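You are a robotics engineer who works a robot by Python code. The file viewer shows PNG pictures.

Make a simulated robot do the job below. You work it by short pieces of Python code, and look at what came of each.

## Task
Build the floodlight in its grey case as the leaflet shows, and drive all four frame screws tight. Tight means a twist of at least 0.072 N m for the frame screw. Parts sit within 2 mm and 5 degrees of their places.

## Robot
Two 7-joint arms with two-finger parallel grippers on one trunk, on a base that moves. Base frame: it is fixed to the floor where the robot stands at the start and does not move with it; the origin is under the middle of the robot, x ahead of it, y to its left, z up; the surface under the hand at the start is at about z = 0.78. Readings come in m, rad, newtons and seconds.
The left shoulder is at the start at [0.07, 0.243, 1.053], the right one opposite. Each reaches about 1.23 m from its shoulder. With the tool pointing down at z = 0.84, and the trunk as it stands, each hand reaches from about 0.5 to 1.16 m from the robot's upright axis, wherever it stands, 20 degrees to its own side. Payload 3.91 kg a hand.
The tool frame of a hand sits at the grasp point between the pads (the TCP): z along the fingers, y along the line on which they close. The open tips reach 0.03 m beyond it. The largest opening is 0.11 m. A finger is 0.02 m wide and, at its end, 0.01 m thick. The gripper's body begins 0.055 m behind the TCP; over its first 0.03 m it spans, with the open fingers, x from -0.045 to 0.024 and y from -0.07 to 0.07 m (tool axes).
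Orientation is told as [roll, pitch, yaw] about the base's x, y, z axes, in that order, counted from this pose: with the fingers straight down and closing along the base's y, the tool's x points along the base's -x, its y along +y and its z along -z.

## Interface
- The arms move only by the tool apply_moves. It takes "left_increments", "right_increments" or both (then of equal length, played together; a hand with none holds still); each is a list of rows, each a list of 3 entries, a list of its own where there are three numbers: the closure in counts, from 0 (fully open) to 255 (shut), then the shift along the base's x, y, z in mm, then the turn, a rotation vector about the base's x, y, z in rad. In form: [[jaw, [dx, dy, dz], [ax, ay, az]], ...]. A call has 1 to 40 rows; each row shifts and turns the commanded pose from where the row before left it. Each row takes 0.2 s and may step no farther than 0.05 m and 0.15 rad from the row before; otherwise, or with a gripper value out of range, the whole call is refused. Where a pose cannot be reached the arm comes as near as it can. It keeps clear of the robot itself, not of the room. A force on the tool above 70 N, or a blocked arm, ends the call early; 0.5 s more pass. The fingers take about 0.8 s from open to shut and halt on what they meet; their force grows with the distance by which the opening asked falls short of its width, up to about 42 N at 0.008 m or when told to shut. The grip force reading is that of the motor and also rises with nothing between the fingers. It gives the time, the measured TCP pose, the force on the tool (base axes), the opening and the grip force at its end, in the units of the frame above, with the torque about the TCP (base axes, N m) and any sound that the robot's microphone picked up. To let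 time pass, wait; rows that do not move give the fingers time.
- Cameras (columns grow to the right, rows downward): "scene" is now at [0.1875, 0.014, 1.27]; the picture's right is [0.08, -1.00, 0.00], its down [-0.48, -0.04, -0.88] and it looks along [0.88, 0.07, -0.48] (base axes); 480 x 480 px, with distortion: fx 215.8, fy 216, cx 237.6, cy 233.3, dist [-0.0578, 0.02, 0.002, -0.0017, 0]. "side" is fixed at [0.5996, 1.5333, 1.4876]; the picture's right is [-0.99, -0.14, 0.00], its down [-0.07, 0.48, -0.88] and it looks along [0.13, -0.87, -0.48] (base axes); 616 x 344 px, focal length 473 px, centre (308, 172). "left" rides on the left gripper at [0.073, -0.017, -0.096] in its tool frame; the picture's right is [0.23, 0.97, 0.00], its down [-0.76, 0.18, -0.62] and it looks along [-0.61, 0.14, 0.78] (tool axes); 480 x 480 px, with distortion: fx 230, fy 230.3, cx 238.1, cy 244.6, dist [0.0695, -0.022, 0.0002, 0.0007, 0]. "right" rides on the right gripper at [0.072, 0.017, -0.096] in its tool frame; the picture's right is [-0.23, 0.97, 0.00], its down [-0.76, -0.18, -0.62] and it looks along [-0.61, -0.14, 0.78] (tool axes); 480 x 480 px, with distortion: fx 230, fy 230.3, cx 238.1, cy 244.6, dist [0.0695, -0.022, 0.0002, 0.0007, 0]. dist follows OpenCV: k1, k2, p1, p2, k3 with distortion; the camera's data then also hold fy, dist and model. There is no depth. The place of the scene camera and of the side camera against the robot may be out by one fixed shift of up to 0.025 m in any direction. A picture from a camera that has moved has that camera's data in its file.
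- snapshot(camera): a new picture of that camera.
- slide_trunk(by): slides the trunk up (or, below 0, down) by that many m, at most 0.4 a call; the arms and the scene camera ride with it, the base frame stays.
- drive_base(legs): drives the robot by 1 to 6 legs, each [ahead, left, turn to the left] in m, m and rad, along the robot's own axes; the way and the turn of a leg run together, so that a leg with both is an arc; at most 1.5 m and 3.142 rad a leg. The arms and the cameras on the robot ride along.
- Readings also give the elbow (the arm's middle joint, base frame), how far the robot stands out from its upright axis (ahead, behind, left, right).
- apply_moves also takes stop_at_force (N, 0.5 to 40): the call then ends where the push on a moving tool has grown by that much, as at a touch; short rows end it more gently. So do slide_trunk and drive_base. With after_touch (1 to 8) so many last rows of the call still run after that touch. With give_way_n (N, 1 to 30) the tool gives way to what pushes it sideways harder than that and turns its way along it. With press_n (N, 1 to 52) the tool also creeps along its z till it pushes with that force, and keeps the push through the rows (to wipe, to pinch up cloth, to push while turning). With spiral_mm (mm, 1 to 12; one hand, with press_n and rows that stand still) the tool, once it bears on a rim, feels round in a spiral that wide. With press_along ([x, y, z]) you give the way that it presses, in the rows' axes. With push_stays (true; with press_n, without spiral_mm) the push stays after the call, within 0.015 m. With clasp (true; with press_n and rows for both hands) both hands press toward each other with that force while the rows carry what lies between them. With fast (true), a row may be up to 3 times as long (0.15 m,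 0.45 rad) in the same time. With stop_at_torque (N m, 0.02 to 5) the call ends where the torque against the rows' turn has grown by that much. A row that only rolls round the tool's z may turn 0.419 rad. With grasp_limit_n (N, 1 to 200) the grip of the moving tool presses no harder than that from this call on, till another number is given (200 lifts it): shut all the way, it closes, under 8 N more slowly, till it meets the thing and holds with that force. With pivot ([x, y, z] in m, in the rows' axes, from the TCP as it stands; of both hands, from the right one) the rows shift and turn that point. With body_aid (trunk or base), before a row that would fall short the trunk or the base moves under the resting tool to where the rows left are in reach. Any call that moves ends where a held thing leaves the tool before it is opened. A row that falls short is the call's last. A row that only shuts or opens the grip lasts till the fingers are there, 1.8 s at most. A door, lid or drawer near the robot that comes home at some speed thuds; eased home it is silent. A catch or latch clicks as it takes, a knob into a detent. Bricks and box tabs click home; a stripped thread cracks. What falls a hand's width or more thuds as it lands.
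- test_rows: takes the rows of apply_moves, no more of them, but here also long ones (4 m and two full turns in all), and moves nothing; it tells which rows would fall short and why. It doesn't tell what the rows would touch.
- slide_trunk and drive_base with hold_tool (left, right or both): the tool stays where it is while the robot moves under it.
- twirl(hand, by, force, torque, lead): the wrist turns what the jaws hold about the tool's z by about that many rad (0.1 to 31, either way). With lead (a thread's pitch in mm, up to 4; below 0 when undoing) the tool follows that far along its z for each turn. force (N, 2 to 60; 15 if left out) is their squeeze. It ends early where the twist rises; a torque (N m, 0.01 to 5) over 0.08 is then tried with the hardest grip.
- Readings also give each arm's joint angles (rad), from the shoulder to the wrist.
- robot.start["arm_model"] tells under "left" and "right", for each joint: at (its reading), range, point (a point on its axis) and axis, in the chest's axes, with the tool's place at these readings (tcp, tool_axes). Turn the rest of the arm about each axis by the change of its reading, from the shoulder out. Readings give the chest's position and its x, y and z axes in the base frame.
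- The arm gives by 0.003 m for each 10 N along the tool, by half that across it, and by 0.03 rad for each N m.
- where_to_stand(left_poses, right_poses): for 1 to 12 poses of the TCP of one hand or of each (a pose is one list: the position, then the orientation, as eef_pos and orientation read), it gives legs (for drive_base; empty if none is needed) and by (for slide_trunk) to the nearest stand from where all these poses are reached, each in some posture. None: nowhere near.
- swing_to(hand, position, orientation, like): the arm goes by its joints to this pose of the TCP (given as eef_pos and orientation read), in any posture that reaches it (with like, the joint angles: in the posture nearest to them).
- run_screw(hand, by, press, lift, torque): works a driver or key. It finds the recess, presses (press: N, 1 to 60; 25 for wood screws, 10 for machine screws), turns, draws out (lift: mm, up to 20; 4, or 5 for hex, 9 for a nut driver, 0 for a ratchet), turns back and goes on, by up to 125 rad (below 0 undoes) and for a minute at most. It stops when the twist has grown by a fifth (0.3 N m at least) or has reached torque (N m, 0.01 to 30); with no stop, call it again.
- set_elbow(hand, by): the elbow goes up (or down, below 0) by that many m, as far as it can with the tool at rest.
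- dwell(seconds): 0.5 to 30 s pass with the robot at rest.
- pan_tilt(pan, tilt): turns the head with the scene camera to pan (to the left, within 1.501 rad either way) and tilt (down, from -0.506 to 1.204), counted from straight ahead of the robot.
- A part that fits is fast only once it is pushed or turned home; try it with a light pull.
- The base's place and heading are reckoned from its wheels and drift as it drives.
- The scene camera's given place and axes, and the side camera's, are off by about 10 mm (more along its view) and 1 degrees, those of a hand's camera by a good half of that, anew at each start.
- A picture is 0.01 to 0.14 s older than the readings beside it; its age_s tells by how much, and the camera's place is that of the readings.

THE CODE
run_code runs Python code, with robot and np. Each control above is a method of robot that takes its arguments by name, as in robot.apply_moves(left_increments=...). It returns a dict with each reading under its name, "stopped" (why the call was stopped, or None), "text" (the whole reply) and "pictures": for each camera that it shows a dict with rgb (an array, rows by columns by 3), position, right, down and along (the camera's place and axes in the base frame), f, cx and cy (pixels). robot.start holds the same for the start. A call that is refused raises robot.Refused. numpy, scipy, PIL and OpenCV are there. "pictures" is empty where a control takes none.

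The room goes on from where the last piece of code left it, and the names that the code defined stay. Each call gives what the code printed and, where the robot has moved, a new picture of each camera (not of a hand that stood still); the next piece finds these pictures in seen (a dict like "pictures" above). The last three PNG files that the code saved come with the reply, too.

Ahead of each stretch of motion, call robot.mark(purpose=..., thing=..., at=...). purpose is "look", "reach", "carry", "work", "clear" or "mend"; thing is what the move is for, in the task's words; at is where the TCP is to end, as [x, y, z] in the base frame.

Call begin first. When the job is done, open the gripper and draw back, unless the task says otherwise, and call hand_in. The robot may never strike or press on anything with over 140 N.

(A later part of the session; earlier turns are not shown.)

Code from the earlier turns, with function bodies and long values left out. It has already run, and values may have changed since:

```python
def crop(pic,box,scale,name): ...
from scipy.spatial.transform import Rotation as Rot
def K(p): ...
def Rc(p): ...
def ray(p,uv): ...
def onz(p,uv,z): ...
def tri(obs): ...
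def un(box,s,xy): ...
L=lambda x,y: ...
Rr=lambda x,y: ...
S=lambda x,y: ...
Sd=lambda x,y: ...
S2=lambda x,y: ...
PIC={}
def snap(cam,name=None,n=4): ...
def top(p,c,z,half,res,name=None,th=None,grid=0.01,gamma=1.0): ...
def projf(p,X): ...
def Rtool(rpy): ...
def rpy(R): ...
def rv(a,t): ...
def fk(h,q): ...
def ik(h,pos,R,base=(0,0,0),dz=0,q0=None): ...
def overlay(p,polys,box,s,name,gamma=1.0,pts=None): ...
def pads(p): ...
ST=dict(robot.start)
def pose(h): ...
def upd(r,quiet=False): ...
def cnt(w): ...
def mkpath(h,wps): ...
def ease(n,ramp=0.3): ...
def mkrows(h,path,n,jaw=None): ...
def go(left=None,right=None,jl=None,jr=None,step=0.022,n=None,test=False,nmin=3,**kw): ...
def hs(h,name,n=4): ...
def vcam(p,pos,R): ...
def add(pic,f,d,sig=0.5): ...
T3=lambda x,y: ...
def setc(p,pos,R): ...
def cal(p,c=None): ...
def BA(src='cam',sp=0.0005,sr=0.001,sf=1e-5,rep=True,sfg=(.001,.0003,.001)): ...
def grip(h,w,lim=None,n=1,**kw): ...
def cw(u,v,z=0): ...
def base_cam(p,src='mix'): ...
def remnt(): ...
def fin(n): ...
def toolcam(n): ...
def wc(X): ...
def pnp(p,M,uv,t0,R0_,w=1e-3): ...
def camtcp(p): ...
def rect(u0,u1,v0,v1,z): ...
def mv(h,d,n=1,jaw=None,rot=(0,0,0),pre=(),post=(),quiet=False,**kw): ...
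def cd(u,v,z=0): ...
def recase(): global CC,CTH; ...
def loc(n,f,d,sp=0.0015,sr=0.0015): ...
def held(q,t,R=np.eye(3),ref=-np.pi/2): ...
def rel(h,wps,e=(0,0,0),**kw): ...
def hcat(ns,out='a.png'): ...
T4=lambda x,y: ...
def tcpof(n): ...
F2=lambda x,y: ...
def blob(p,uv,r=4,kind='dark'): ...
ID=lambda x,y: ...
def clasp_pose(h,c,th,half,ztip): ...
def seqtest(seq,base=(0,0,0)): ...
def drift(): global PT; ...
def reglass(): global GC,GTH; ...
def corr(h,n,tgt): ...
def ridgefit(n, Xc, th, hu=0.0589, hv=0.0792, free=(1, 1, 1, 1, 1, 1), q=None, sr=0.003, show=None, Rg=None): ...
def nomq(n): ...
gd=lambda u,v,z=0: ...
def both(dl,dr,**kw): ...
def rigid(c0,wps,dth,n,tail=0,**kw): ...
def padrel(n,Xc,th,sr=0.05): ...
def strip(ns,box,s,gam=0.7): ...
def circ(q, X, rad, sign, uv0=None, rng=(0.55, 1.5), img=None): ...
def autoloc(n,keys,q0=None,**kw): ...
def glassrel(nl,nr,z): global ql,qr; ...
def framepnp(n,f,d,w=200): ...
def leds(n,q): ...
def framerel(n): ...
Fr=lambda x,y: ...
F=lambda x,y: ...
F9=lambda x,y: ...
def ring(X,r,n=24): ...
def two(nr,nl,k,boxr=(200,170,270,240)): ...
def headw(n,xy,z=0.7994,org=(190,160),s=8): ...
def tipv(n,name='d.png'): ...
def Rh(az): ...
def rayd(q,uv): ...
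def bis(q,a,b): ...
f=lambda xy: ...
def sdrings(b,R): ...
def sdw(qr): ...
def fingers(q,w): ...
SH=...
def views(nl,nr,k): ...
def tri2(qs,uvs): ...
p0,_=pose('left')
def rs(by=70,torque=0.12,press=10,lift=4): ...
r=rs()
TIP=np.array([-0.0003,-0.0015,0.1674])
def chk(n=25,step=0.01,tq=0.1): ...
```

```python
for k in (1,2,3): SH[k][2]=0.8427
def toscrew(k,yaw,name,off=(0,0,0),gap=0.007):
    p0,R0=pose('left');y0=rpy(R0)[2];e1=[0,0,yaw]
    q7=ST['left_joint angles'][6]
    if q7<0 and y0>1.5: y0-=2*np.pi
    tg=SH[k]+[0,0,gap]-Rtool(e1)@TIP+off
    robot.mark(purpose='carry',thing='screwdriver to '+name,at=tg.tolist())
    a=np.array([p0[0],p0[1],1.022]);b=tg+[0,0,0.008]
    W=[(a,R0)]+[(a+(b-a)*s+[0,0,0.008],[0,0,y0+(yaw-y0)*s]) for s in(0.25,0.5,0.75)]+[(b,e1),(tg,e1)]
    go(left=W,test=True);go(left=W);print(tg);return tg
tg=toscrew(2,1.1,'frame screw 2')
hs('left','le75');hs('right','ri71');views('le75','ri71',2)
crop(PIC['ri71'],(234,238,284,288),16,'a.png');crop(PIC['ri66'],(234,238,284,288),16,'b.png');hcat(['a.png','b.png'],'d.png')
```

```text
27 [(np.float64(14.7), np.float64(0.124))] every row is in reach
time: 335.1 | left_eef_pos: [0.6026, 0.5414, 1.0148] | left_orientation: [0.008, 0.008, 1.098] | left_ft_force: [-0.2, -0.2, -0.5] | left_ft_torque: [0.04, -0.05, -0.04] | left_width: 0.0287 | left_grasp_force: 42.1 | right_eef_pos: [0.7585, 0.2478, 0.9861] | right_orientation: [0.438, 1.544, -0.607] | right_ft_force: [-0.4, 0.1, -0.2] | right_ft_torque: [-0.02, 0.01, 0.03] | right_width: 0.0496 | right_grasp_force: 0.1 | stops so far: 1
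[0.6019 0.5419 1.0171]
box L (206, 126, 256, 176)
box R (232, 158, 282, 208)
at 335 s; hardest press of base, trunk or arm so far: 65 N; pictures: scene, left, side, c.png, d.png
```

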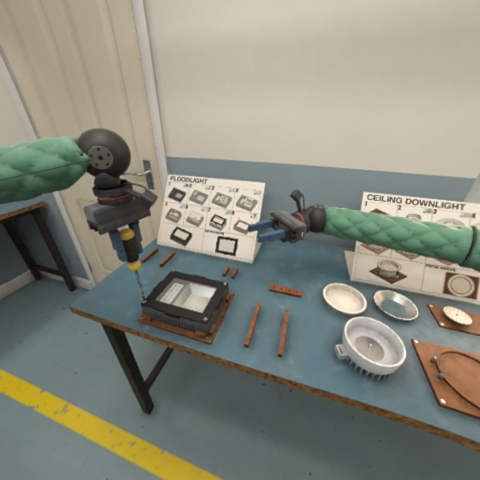

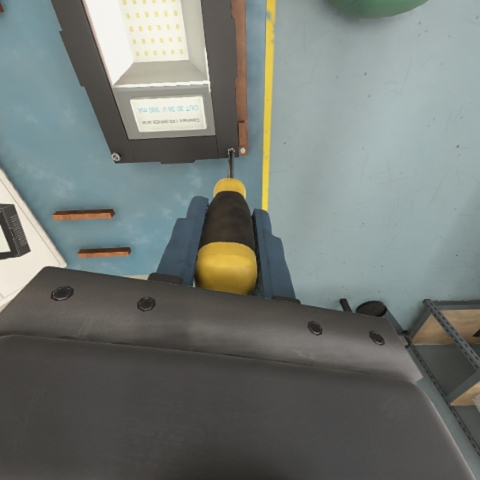

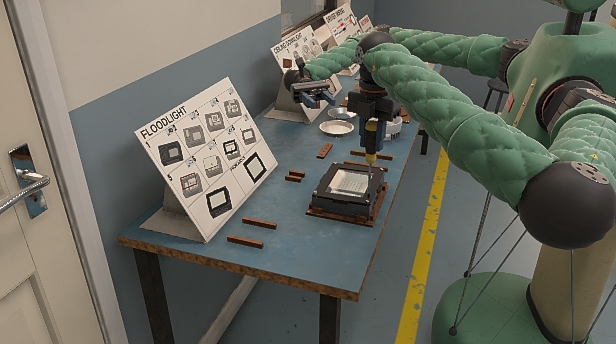

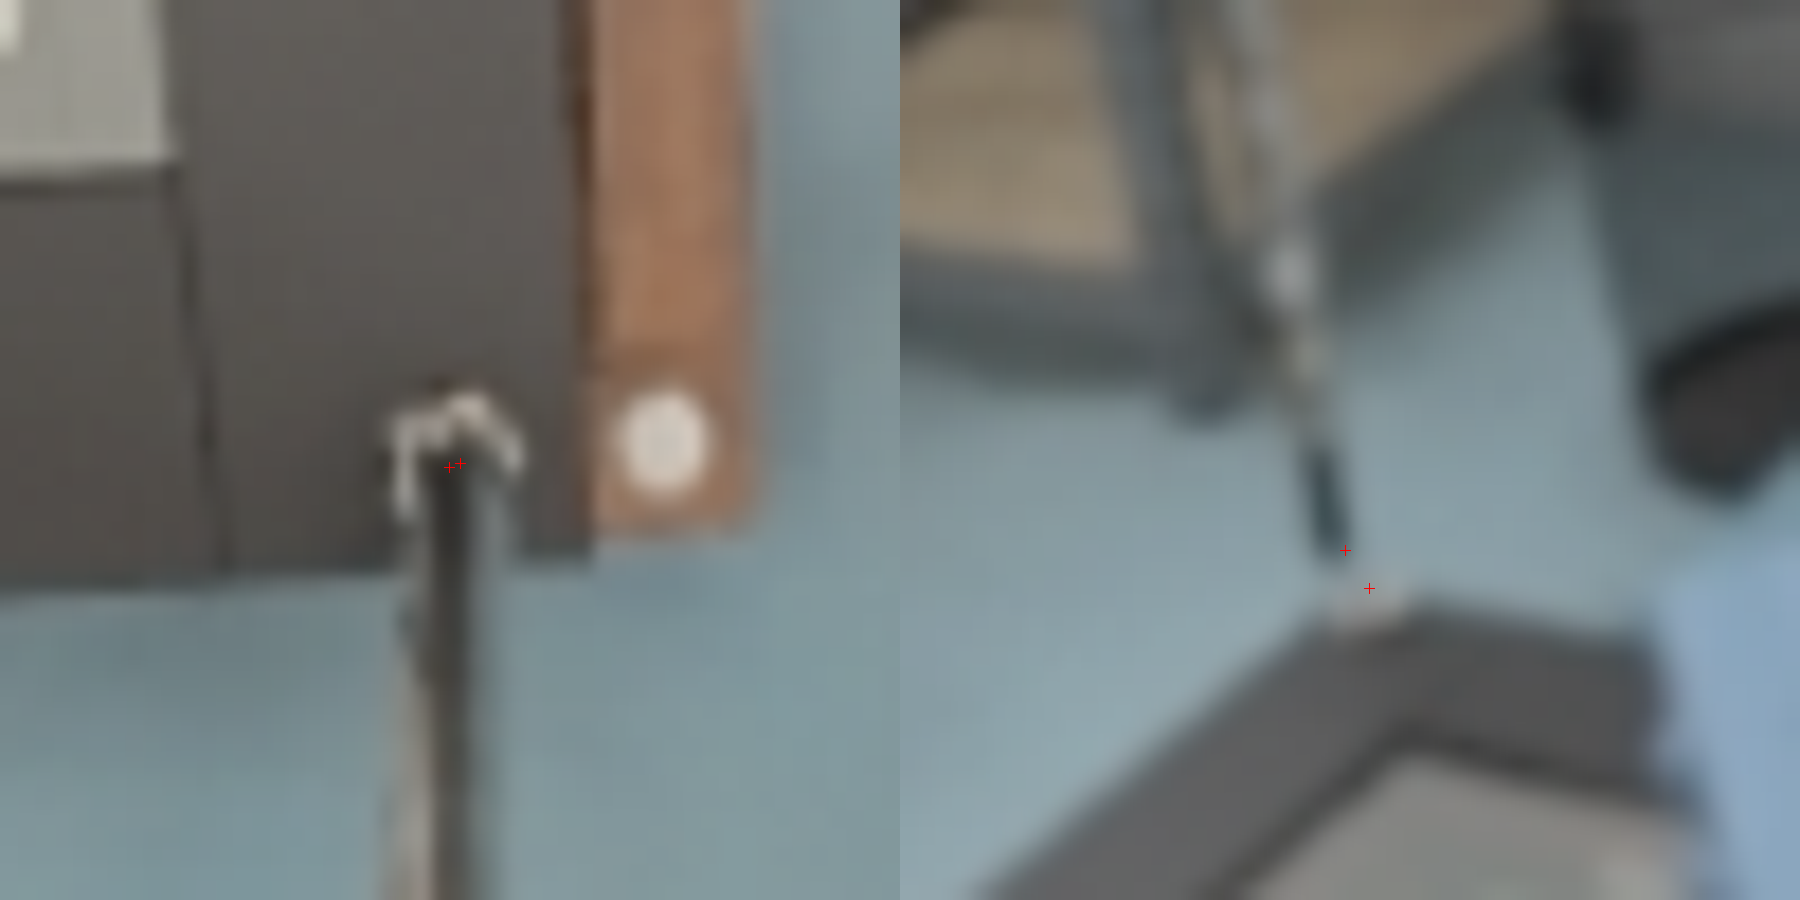

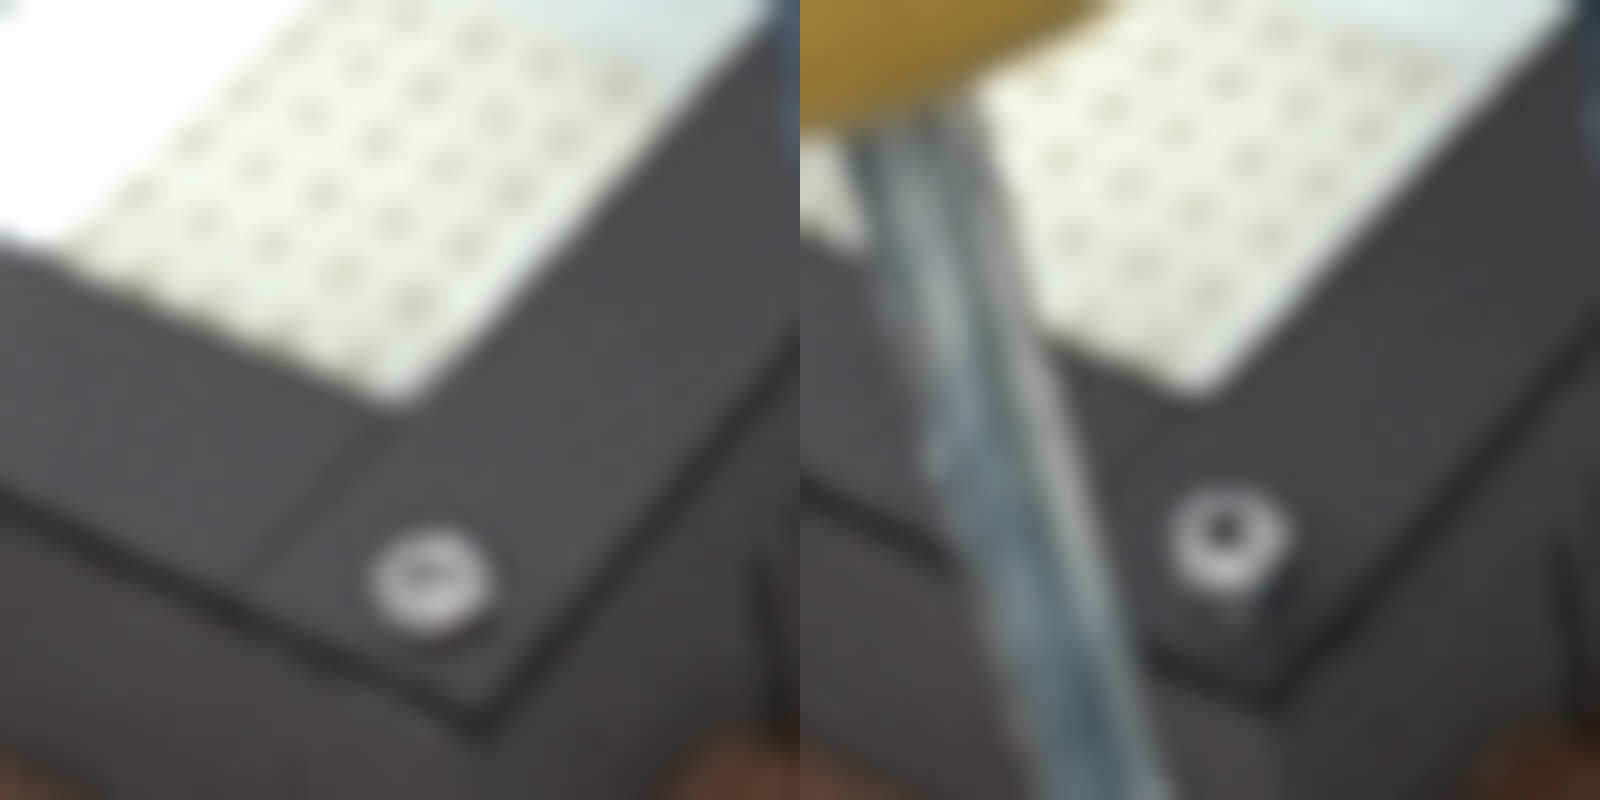

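```python
mv('left',[1.1,0.8,0],1)
hs('left','le76');hs('right','ri72');views('le76','ri72',2)
q=nomq('le76');print((SH[2]-q['tcp']-q['R']@TIP)*1e3)
snap('scene','scA',4);crop(PIC['scA'],(124,278,164,318),20,'a.png');snap('side','siA',4);crop(PIC['siA'],(345,175,385,215),20,'b.png');hcat(['a.png','b.png'],'d.png')
```

```text
time: 335.4 | left_eef_pos: [0.6025, 0.5415, 1.0148] | left_orientation: [0.008, 0.009, 1.098] | left_ft_force: [-0.2, -0.3, -0.7] | left_ft_torque: [-0.04, 0.01, -0.01] | left_width: 0.0287 | left_grasp_force: 41.8 | right_eef_pos: [0.7585, 0.2478, 0.9861] | right_orientation: [0.435, 1.545, -0.606] | right_ft_force: [-0.6, -0.2, 0.3] | right_ft_torque: [-0.04, -0.02, 0.03] | right_width: 0.0496 | right_grasp_force: 0.1 | stops so far: 1
box L (206, 126, 256, 176)
box R (232, 158, 282, 208)
[ 1.3695  1.5708 -5.3625]
at 335 s; hardest press of base, trunk or arm so far: 65 N; pictures: scene, side, c.png, d.png
```

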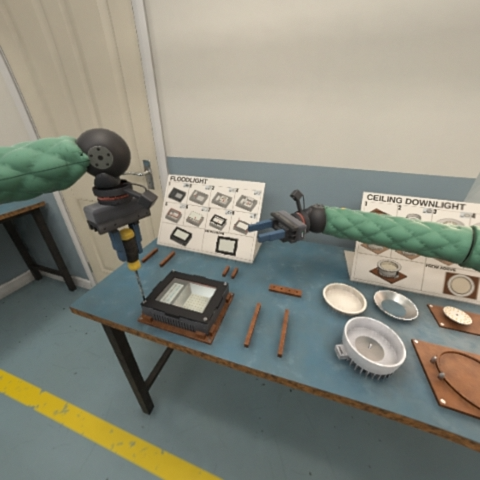

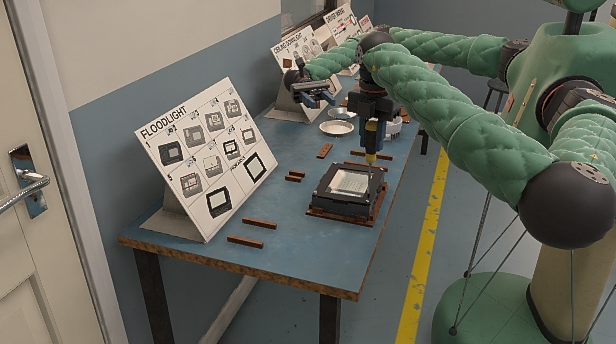

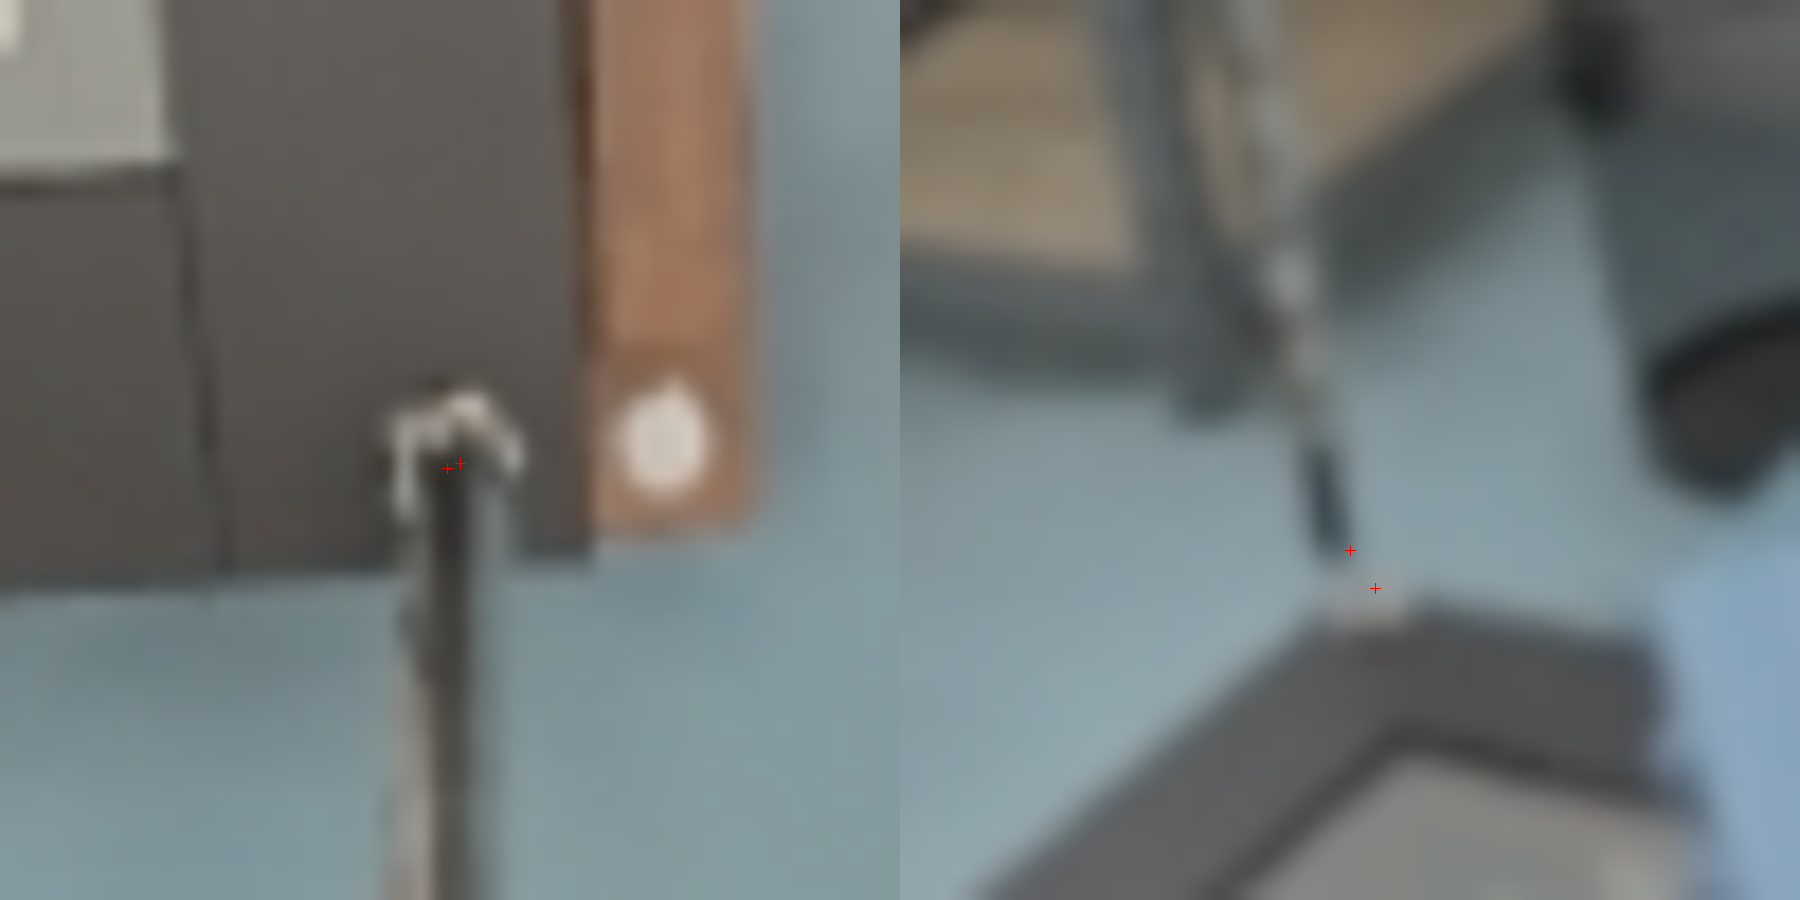

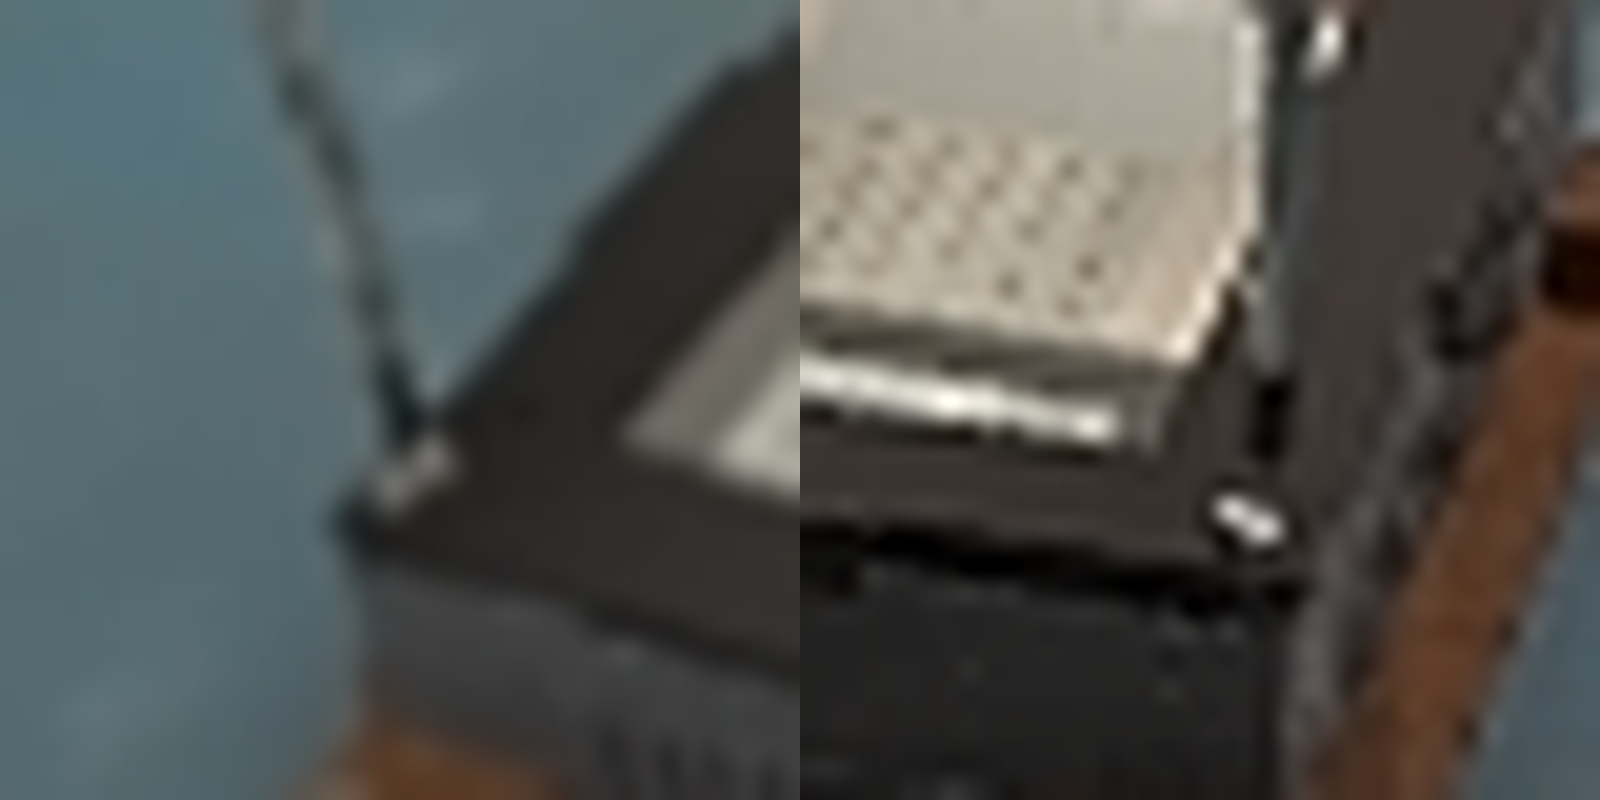

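```python
mv('left',[0.3,0.6,0.3],3)
hs('left','le77');hs('right','ri73');views('le77','ri73',2)
q=nomq('le77');print((SH[2]-q['tcp']-q['R']@TIP)*1e3)
```

```text
time: 336.1 | left_eef_pos: [0.6045, 0.5427, 1.0152] | left_orientation: [0.008, 0.007, 1.096] | left_ft_force: [-0.5, -0.1, -1.2] | left_ft_torque: [0.01, -0.04, 0.0] | left_width: 0.0287 | left_grasp_force: 42.4 | right_eef_pos: [0.7585, 0.2479, 0.9861] | right_orientation: [0.435, 1.545, -0.607] | right_ft_force: [0.5, -0.7, 0.7] | right_ft_torque: [0.02, -0.02, 0.03] | right_width: 0.0496 | right_grasp_force: 0.1 | stops so far: 1
box L (206, 126, 256, 176)
box R (232, 158, 282, 208)
[-0.3043  0.5101 -5.6106]
at 336 s; hardest press of base, trunk or arm so far: 65 N; pictures: scene, side, c.png
```

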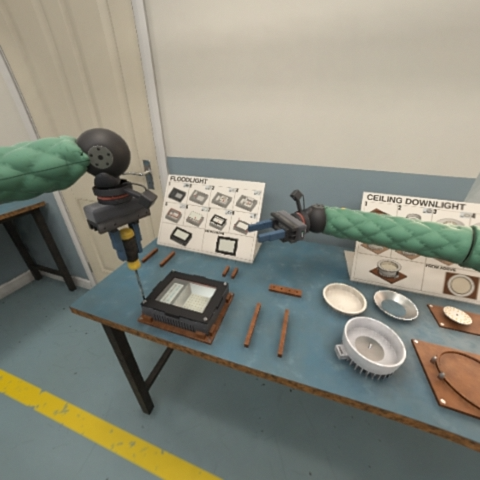

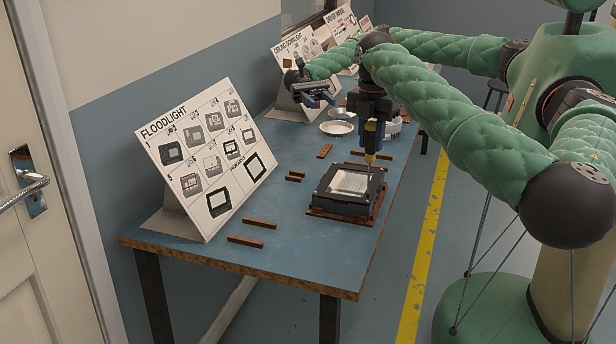

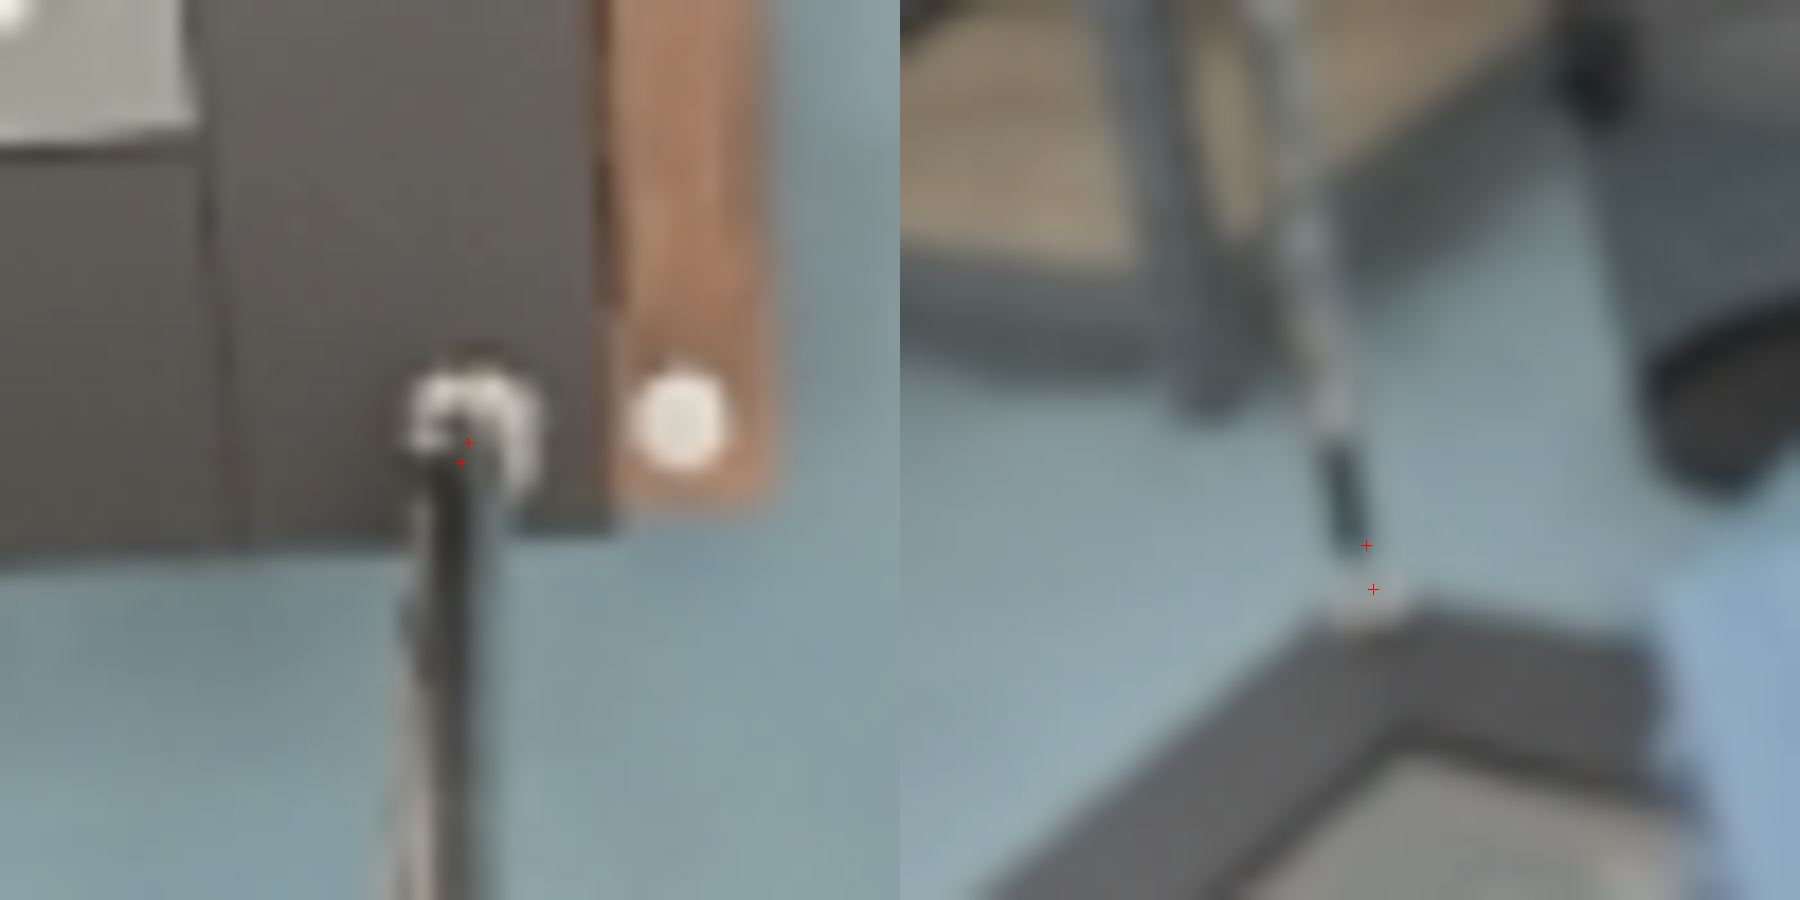

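```python
p0,_=pose('left')
robot.mark(purpose='work',thing='frame screw 2',at=[p0[0],p0[1],1.005])
r=rs()
hs('left','le78');hs('right','ri74');views('le78','ri74',2)
q=nomq('le78');print((SH[2]-q['tcp']-q['R']@TIP)*1e3)
```

```text
time: 400.3
left_eef_pos: [0.6045, 0.5445, 1.0115]
left_orientation: [0.013, -0.014, 2.773]
left_ft_force: [-0.3, -0.5, -0.6]
left_ft_torque: [0.0, 0.01, 0.01]
left_width: 0.0287
left_grasp_force: 41.9
left_joint angles: [1.374, 1.091, -0.974, 2.258, 1.787, -1.95, -2.379]
left_elbow: [0.3693, 0.9445, 1.0174]
chest position: [0.0691, 0.2195, 1.0498]
hardest press of base, trunk or arm so far: 65 N
stops so far: 1
turned: 7.732
box L (206, 126, 256, 176)
box R (232, 158, 282, 208)
[ 1.6367 -1.9456 -1.8771]
at 400 s; hardest press of base, trunk or arm so far: 65 N; pictures: scene, left, side, c.png
```

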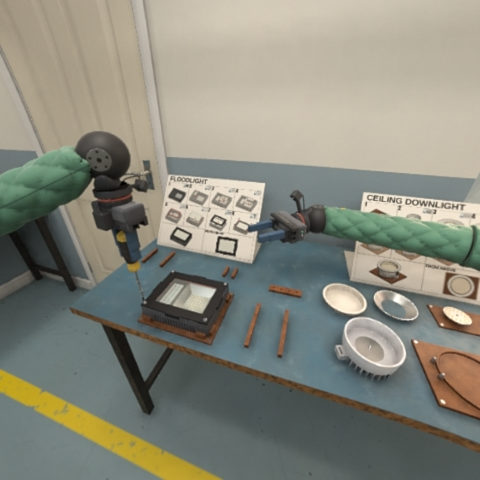

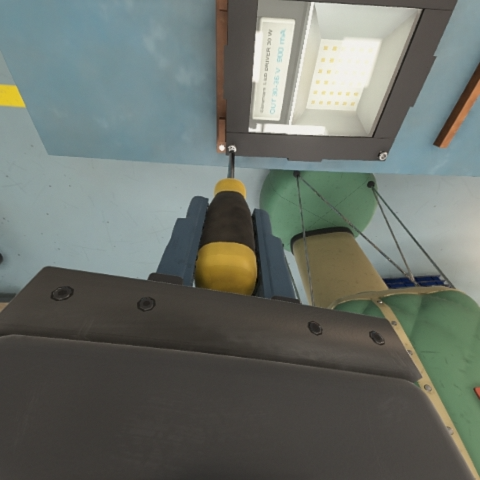

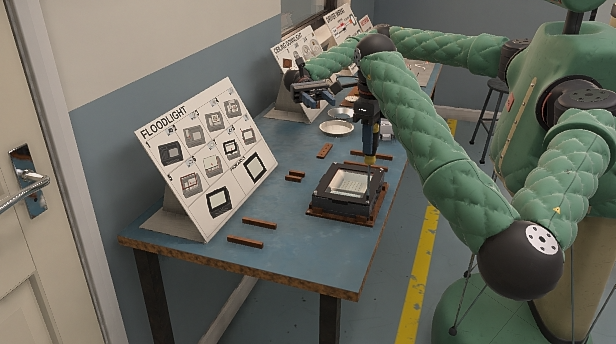

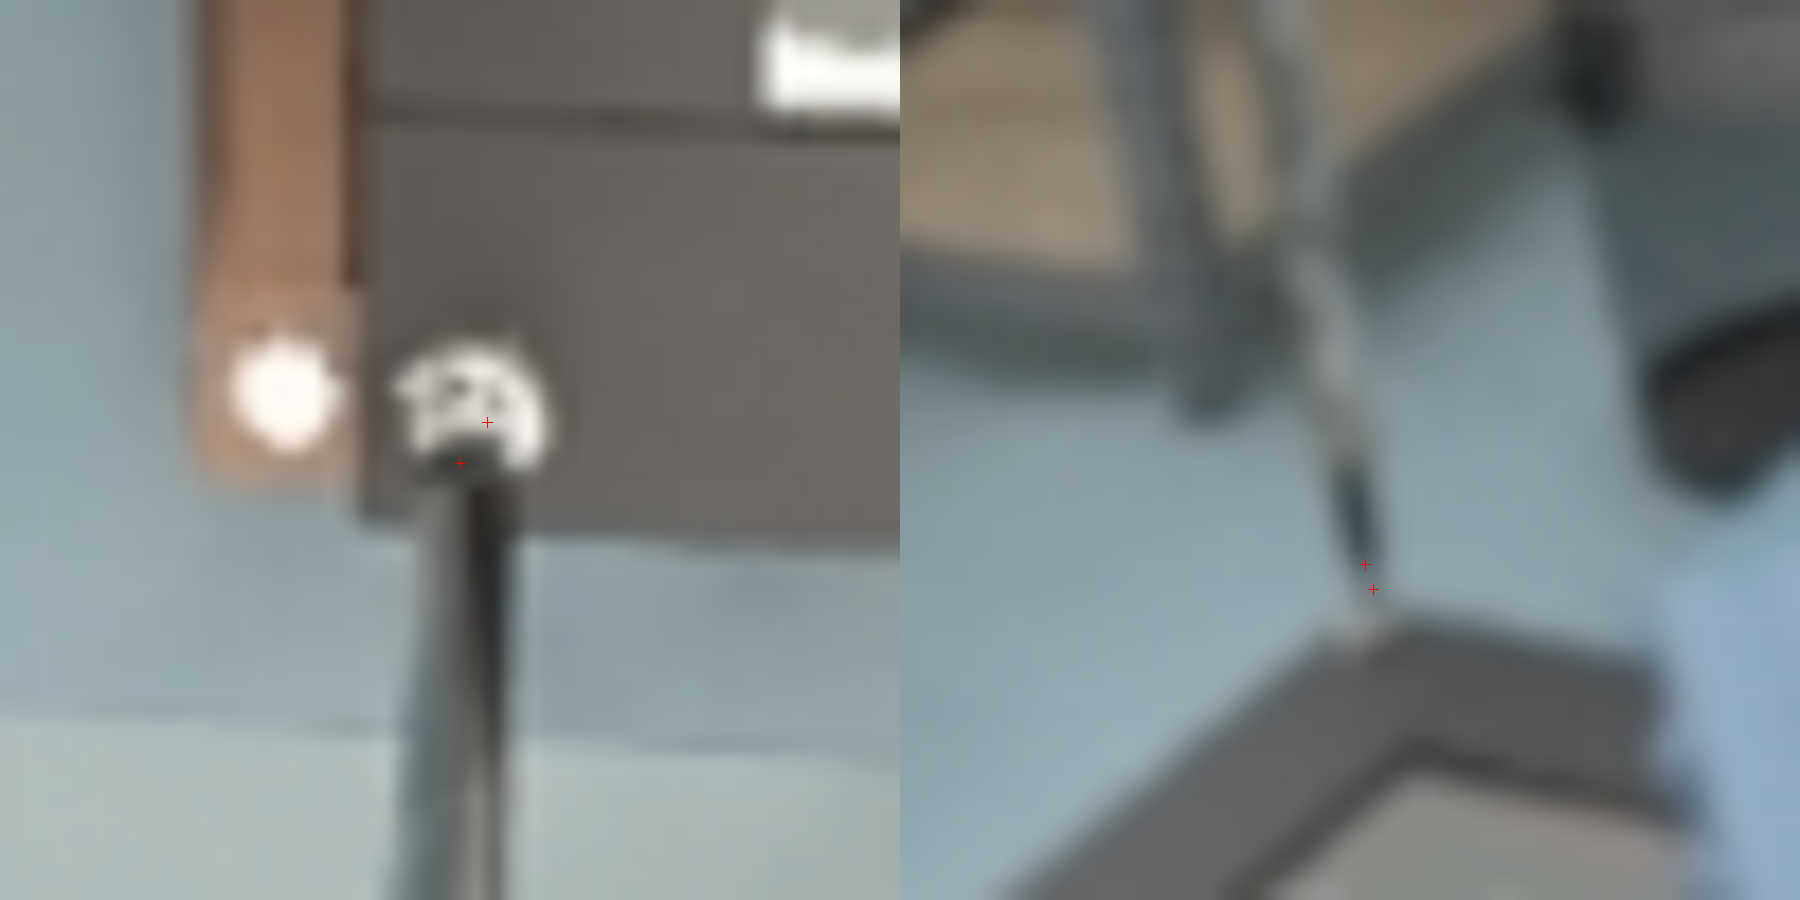

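```python
print(r['text'])
def frm(z=0.003): return [np.array([cw(u,v,z) for u,v in [(-.075,-.095),(-.075,.095),(.075,.095),(.075,-.095),(-.075,-.095)]])]
for i,n in enumerate(['ri66','ri73','ri74']): overlay(nomq(n),frm(),(235,175,295,235),10,f't{i}.png',0.8,pts=[SH[2]])
hcat([f't{i}.png' for i in range(3)],'c.png')
for i,n in enumerate(['ri66','ri73','ri74']): overlay(nomq(n),[],(185,175,345,310),4,f't{i}.png',0.8)
hcat([f't{i}.png' for i in range(3)],'d.png')
```

```text
time: 400.3
left_eef_pos: [0.6045, 0.5445, 1.0115]
left_orientation: [0.013, -0.014, 2.773]
left_ft_force: [-0.3, -0.5, -0.6]
left_ft_torque: [0.0, 0.01, 0.01]
left_width: 0.0287
left_grasp_force: 41.9
left_joint angles: [1.374, 1.091, -0.974, 2.258, 1.787, -1.95, -2.379]
left_elbow: [0.3693, 0.9445, 1.0174]
right_eef_pos: [0.7586, 0.2478, 0.9862]
right_orientation: [0.437, 1.545, -0.605]
right_ft_force: [1.3, 0.1, -0.1]
right_ft_torque: [0.03, 0.0, -0.01]
right_width: 0.0496
right_grasp_force: 0.1
right_joint angles: [1.541, 0.754, -1.63, 1.782, -0.023, 1.016, -1.66]
right_elbow: [0.5816, -0.3416, 1.0323]
trunk travel left (down, up): [-0.495, 0.445]
robot x, y, heading: [0.0621, 0.2176, 0.053]
stands out: [0.845, 0.27, 0.801, 0.669]
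chest position: [0.0691, 0.2195, 1.0498]
chest axes: [[0.9985, 0.0545, -0.0092], [-0.0545, 0.9985, -0.0011], [0.0091, 0.0016, 1.0]]
head pan, tilt: [0.075, 0.489]
hardest press of base, trunk or arm so far: 65 N
stops so far: 1
turned: 7.732
at 400 s; hardest press of base, trunk or arm so far: 65 N; pictures: c.png, d.png
```

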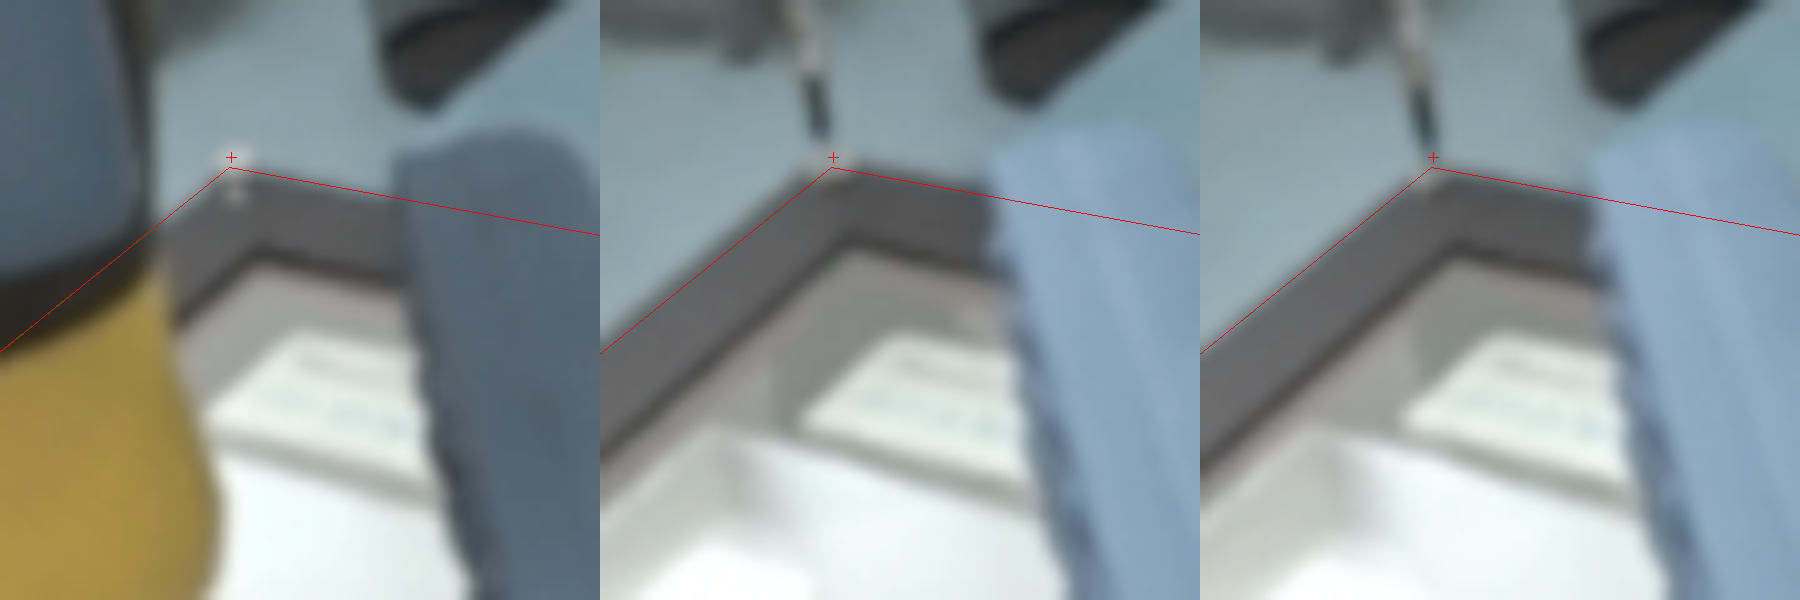

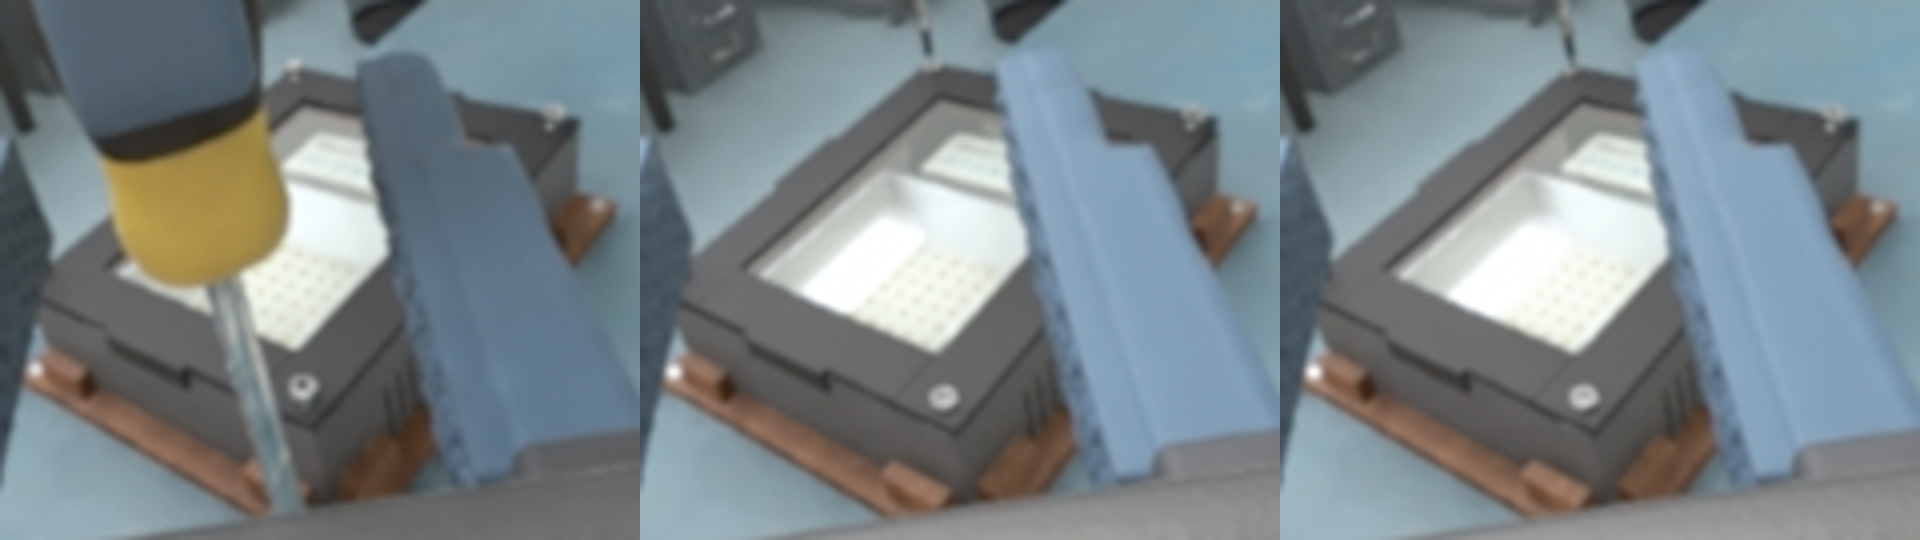

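```python
robot.mark(purpose='work',thing='frame screw 2',at=[0.6034,0.5415,1.005])
r=robot.set_elbow(hand='left',by=0.11);upd(r,True);print(ST['left_elbow'],ST['left_joint angles'])
TIP=np.array([0.0001,-0.0013,0.1674])
def rewind(k,yaw,gap=0.005,off=(0,0,0)):
    p0,R0=pose('left');y0=rpy(R0)[2];e1=[0,0,yaw]
    if ST['left_joint angles'][6]<0 and y0>1.5: y0-=2*np.pi
    tg=SH[k]+[0,0,gap]-Rtool(e1)@TIP+off
    a=np.array([p0[0],p0[1],tg[2]])
    W=([(a,R0)] if p0[2]<1.009 else [])+[(a+(tg-a)*s,[0,0,y0+(yaw-y0)*s]) for s in(0.25,0.5,0.75,1)]
    n=int(np.clip(abs(yaw-y0)/0.1+3,4,40))
    if abs(yaw-y0)>3.6:
        path=mkpath('left',W);s=np.linspace(0,1,37);P=path[0](s);R=path[1](s)
        rows=[[255,((P[i+1]-P[i])*1e3).tolist(),(R[i+1]*R[i].inv()).as_rotvec().tolist()] for i in range(36)]
        upd(robot.apply_moves(left_increments=rows))
    else: go(left=W,n=n)
    print(tg)
rewind(2,1.0)
hs('left','le79');hs('right','ri75');views('le79','ri75',2)
q=nomq('le79');print((SH[2]-q['tcp']-q['R']@TIP)*1e3,ST['left_elbow'],ST['left_joint angles'])
```

```text
[0.3432, 0.9555, 1.0892] [1.702, 1.152, -1.36, 2.258, 1.84, -1.789, -2.421]
time: 409.8 | left_eef_pos: [0.5978, 0.5407, 1.0167] | left_orientation: [-0.009, 0.002, 1.009] | left_ft_force: [0.2, 0.0, -0.3] | left_ft_torque: [-0.02, 0.0, 0.0] | left_width: 0.0287 | left_grasp_force: 42.1 | right_eef_pos: [0.7584, 0.2479, 0.9862] | right_orientation: [0.434, 1.544, -0.607] | right_ft_force: [0.4, 0.4, 1.0] | right_ft_torque: [-0.03, -0.01, 0.02] | right_width: 0.0496 | right_grasp_force: 0.1 | stops so far: 1
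[0.6024 0.5423 1.0151]
box L (206, 125, 256, 175)
box R (232, 158, 282, 208)
[ 2.3394  3.3573 -6.622 ] [0.3229, 0.9567, 1.1338] [1.934, 1.162, -1.609, 2.278, 1.861, -1.689, 2.084]
at 410 s; hardest press of base, trunk or arm so far: 65 N; pictures: scene, left, side, c.png
```

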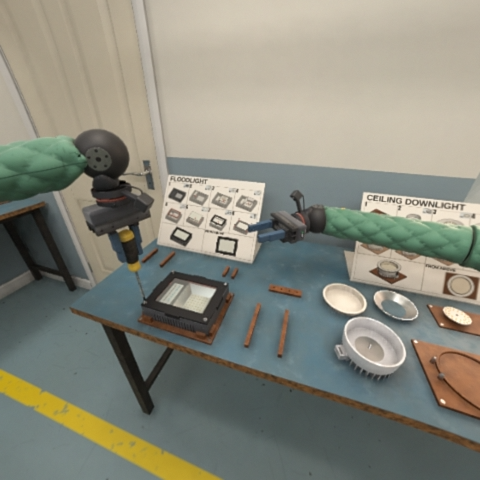

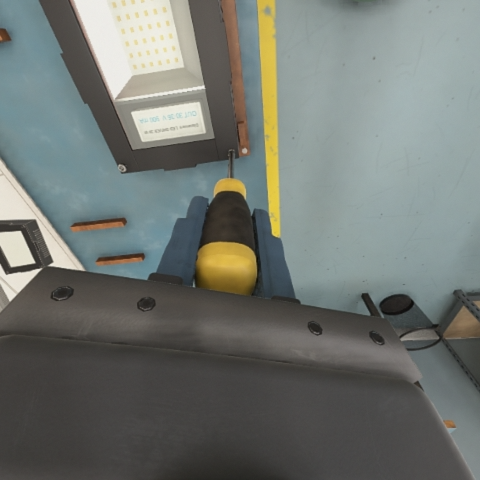

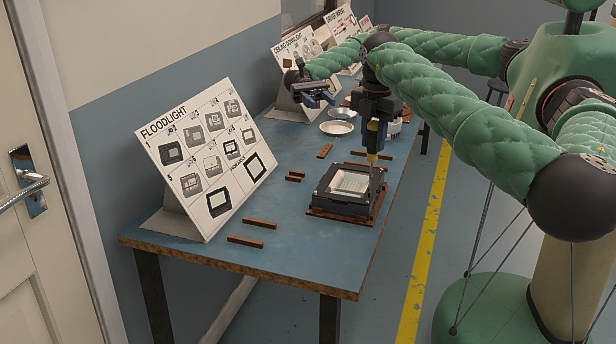

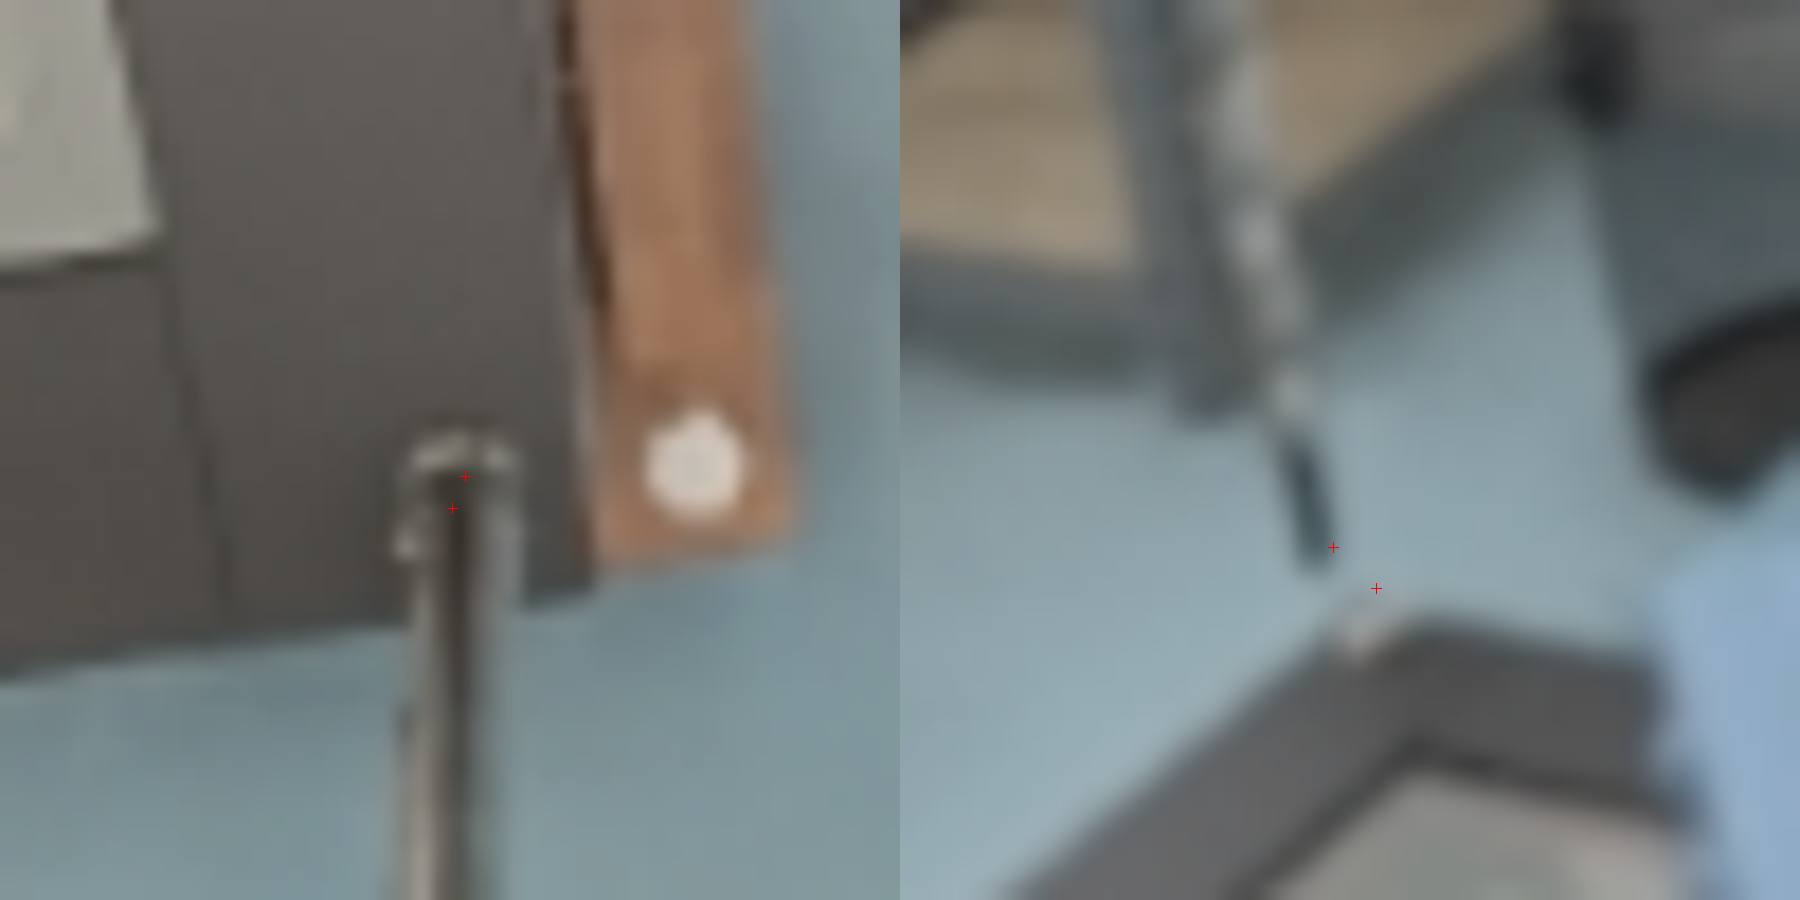

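```python
TIP=np.array([0.0013,-0.0013,0.1674]);SH[2][2]=0.8405
mv('left',[2.9,4.0,-2.5],3)
hs('left','le80');hs('right','ri76');views('le80','ri76',2)
q=nomq('le80');print((SH[2]-q['tcp']-q['R']@TIP)*1e3)
```

```text
time: 410.6 | left_eef_pos: [0.6033, 0.5447, 1.0142] | left_orientation: [-0.008, 0.0, 1.007] | left_ft_force: [0.5, -1.2, -0.3] | left_ft_torque: [0.0, -0.01, 0.01] | left_width: 0.0287 | left_grasp_force: 42.6 | right_eef_pos: [0.7586, 0.2479, 0.986] | right_orientation: [0.434, 1.544, -0.607] | right_ft_force: [0.3, 0.6, 0.2] | right_ft_torque: [0.0, 0.02, 0.01] | right_width: 0.0496 | right_grasp_force: 0.0 | stops so far: 1
box L (206, 124, 256, 174)
box R (233, 159, 283, 209)
[-1.4107  0.625  -6.5958]
at 411 s; hardest press of base, trunk or arm so far: 65 N; pictures: scene, left, side, c.png
```

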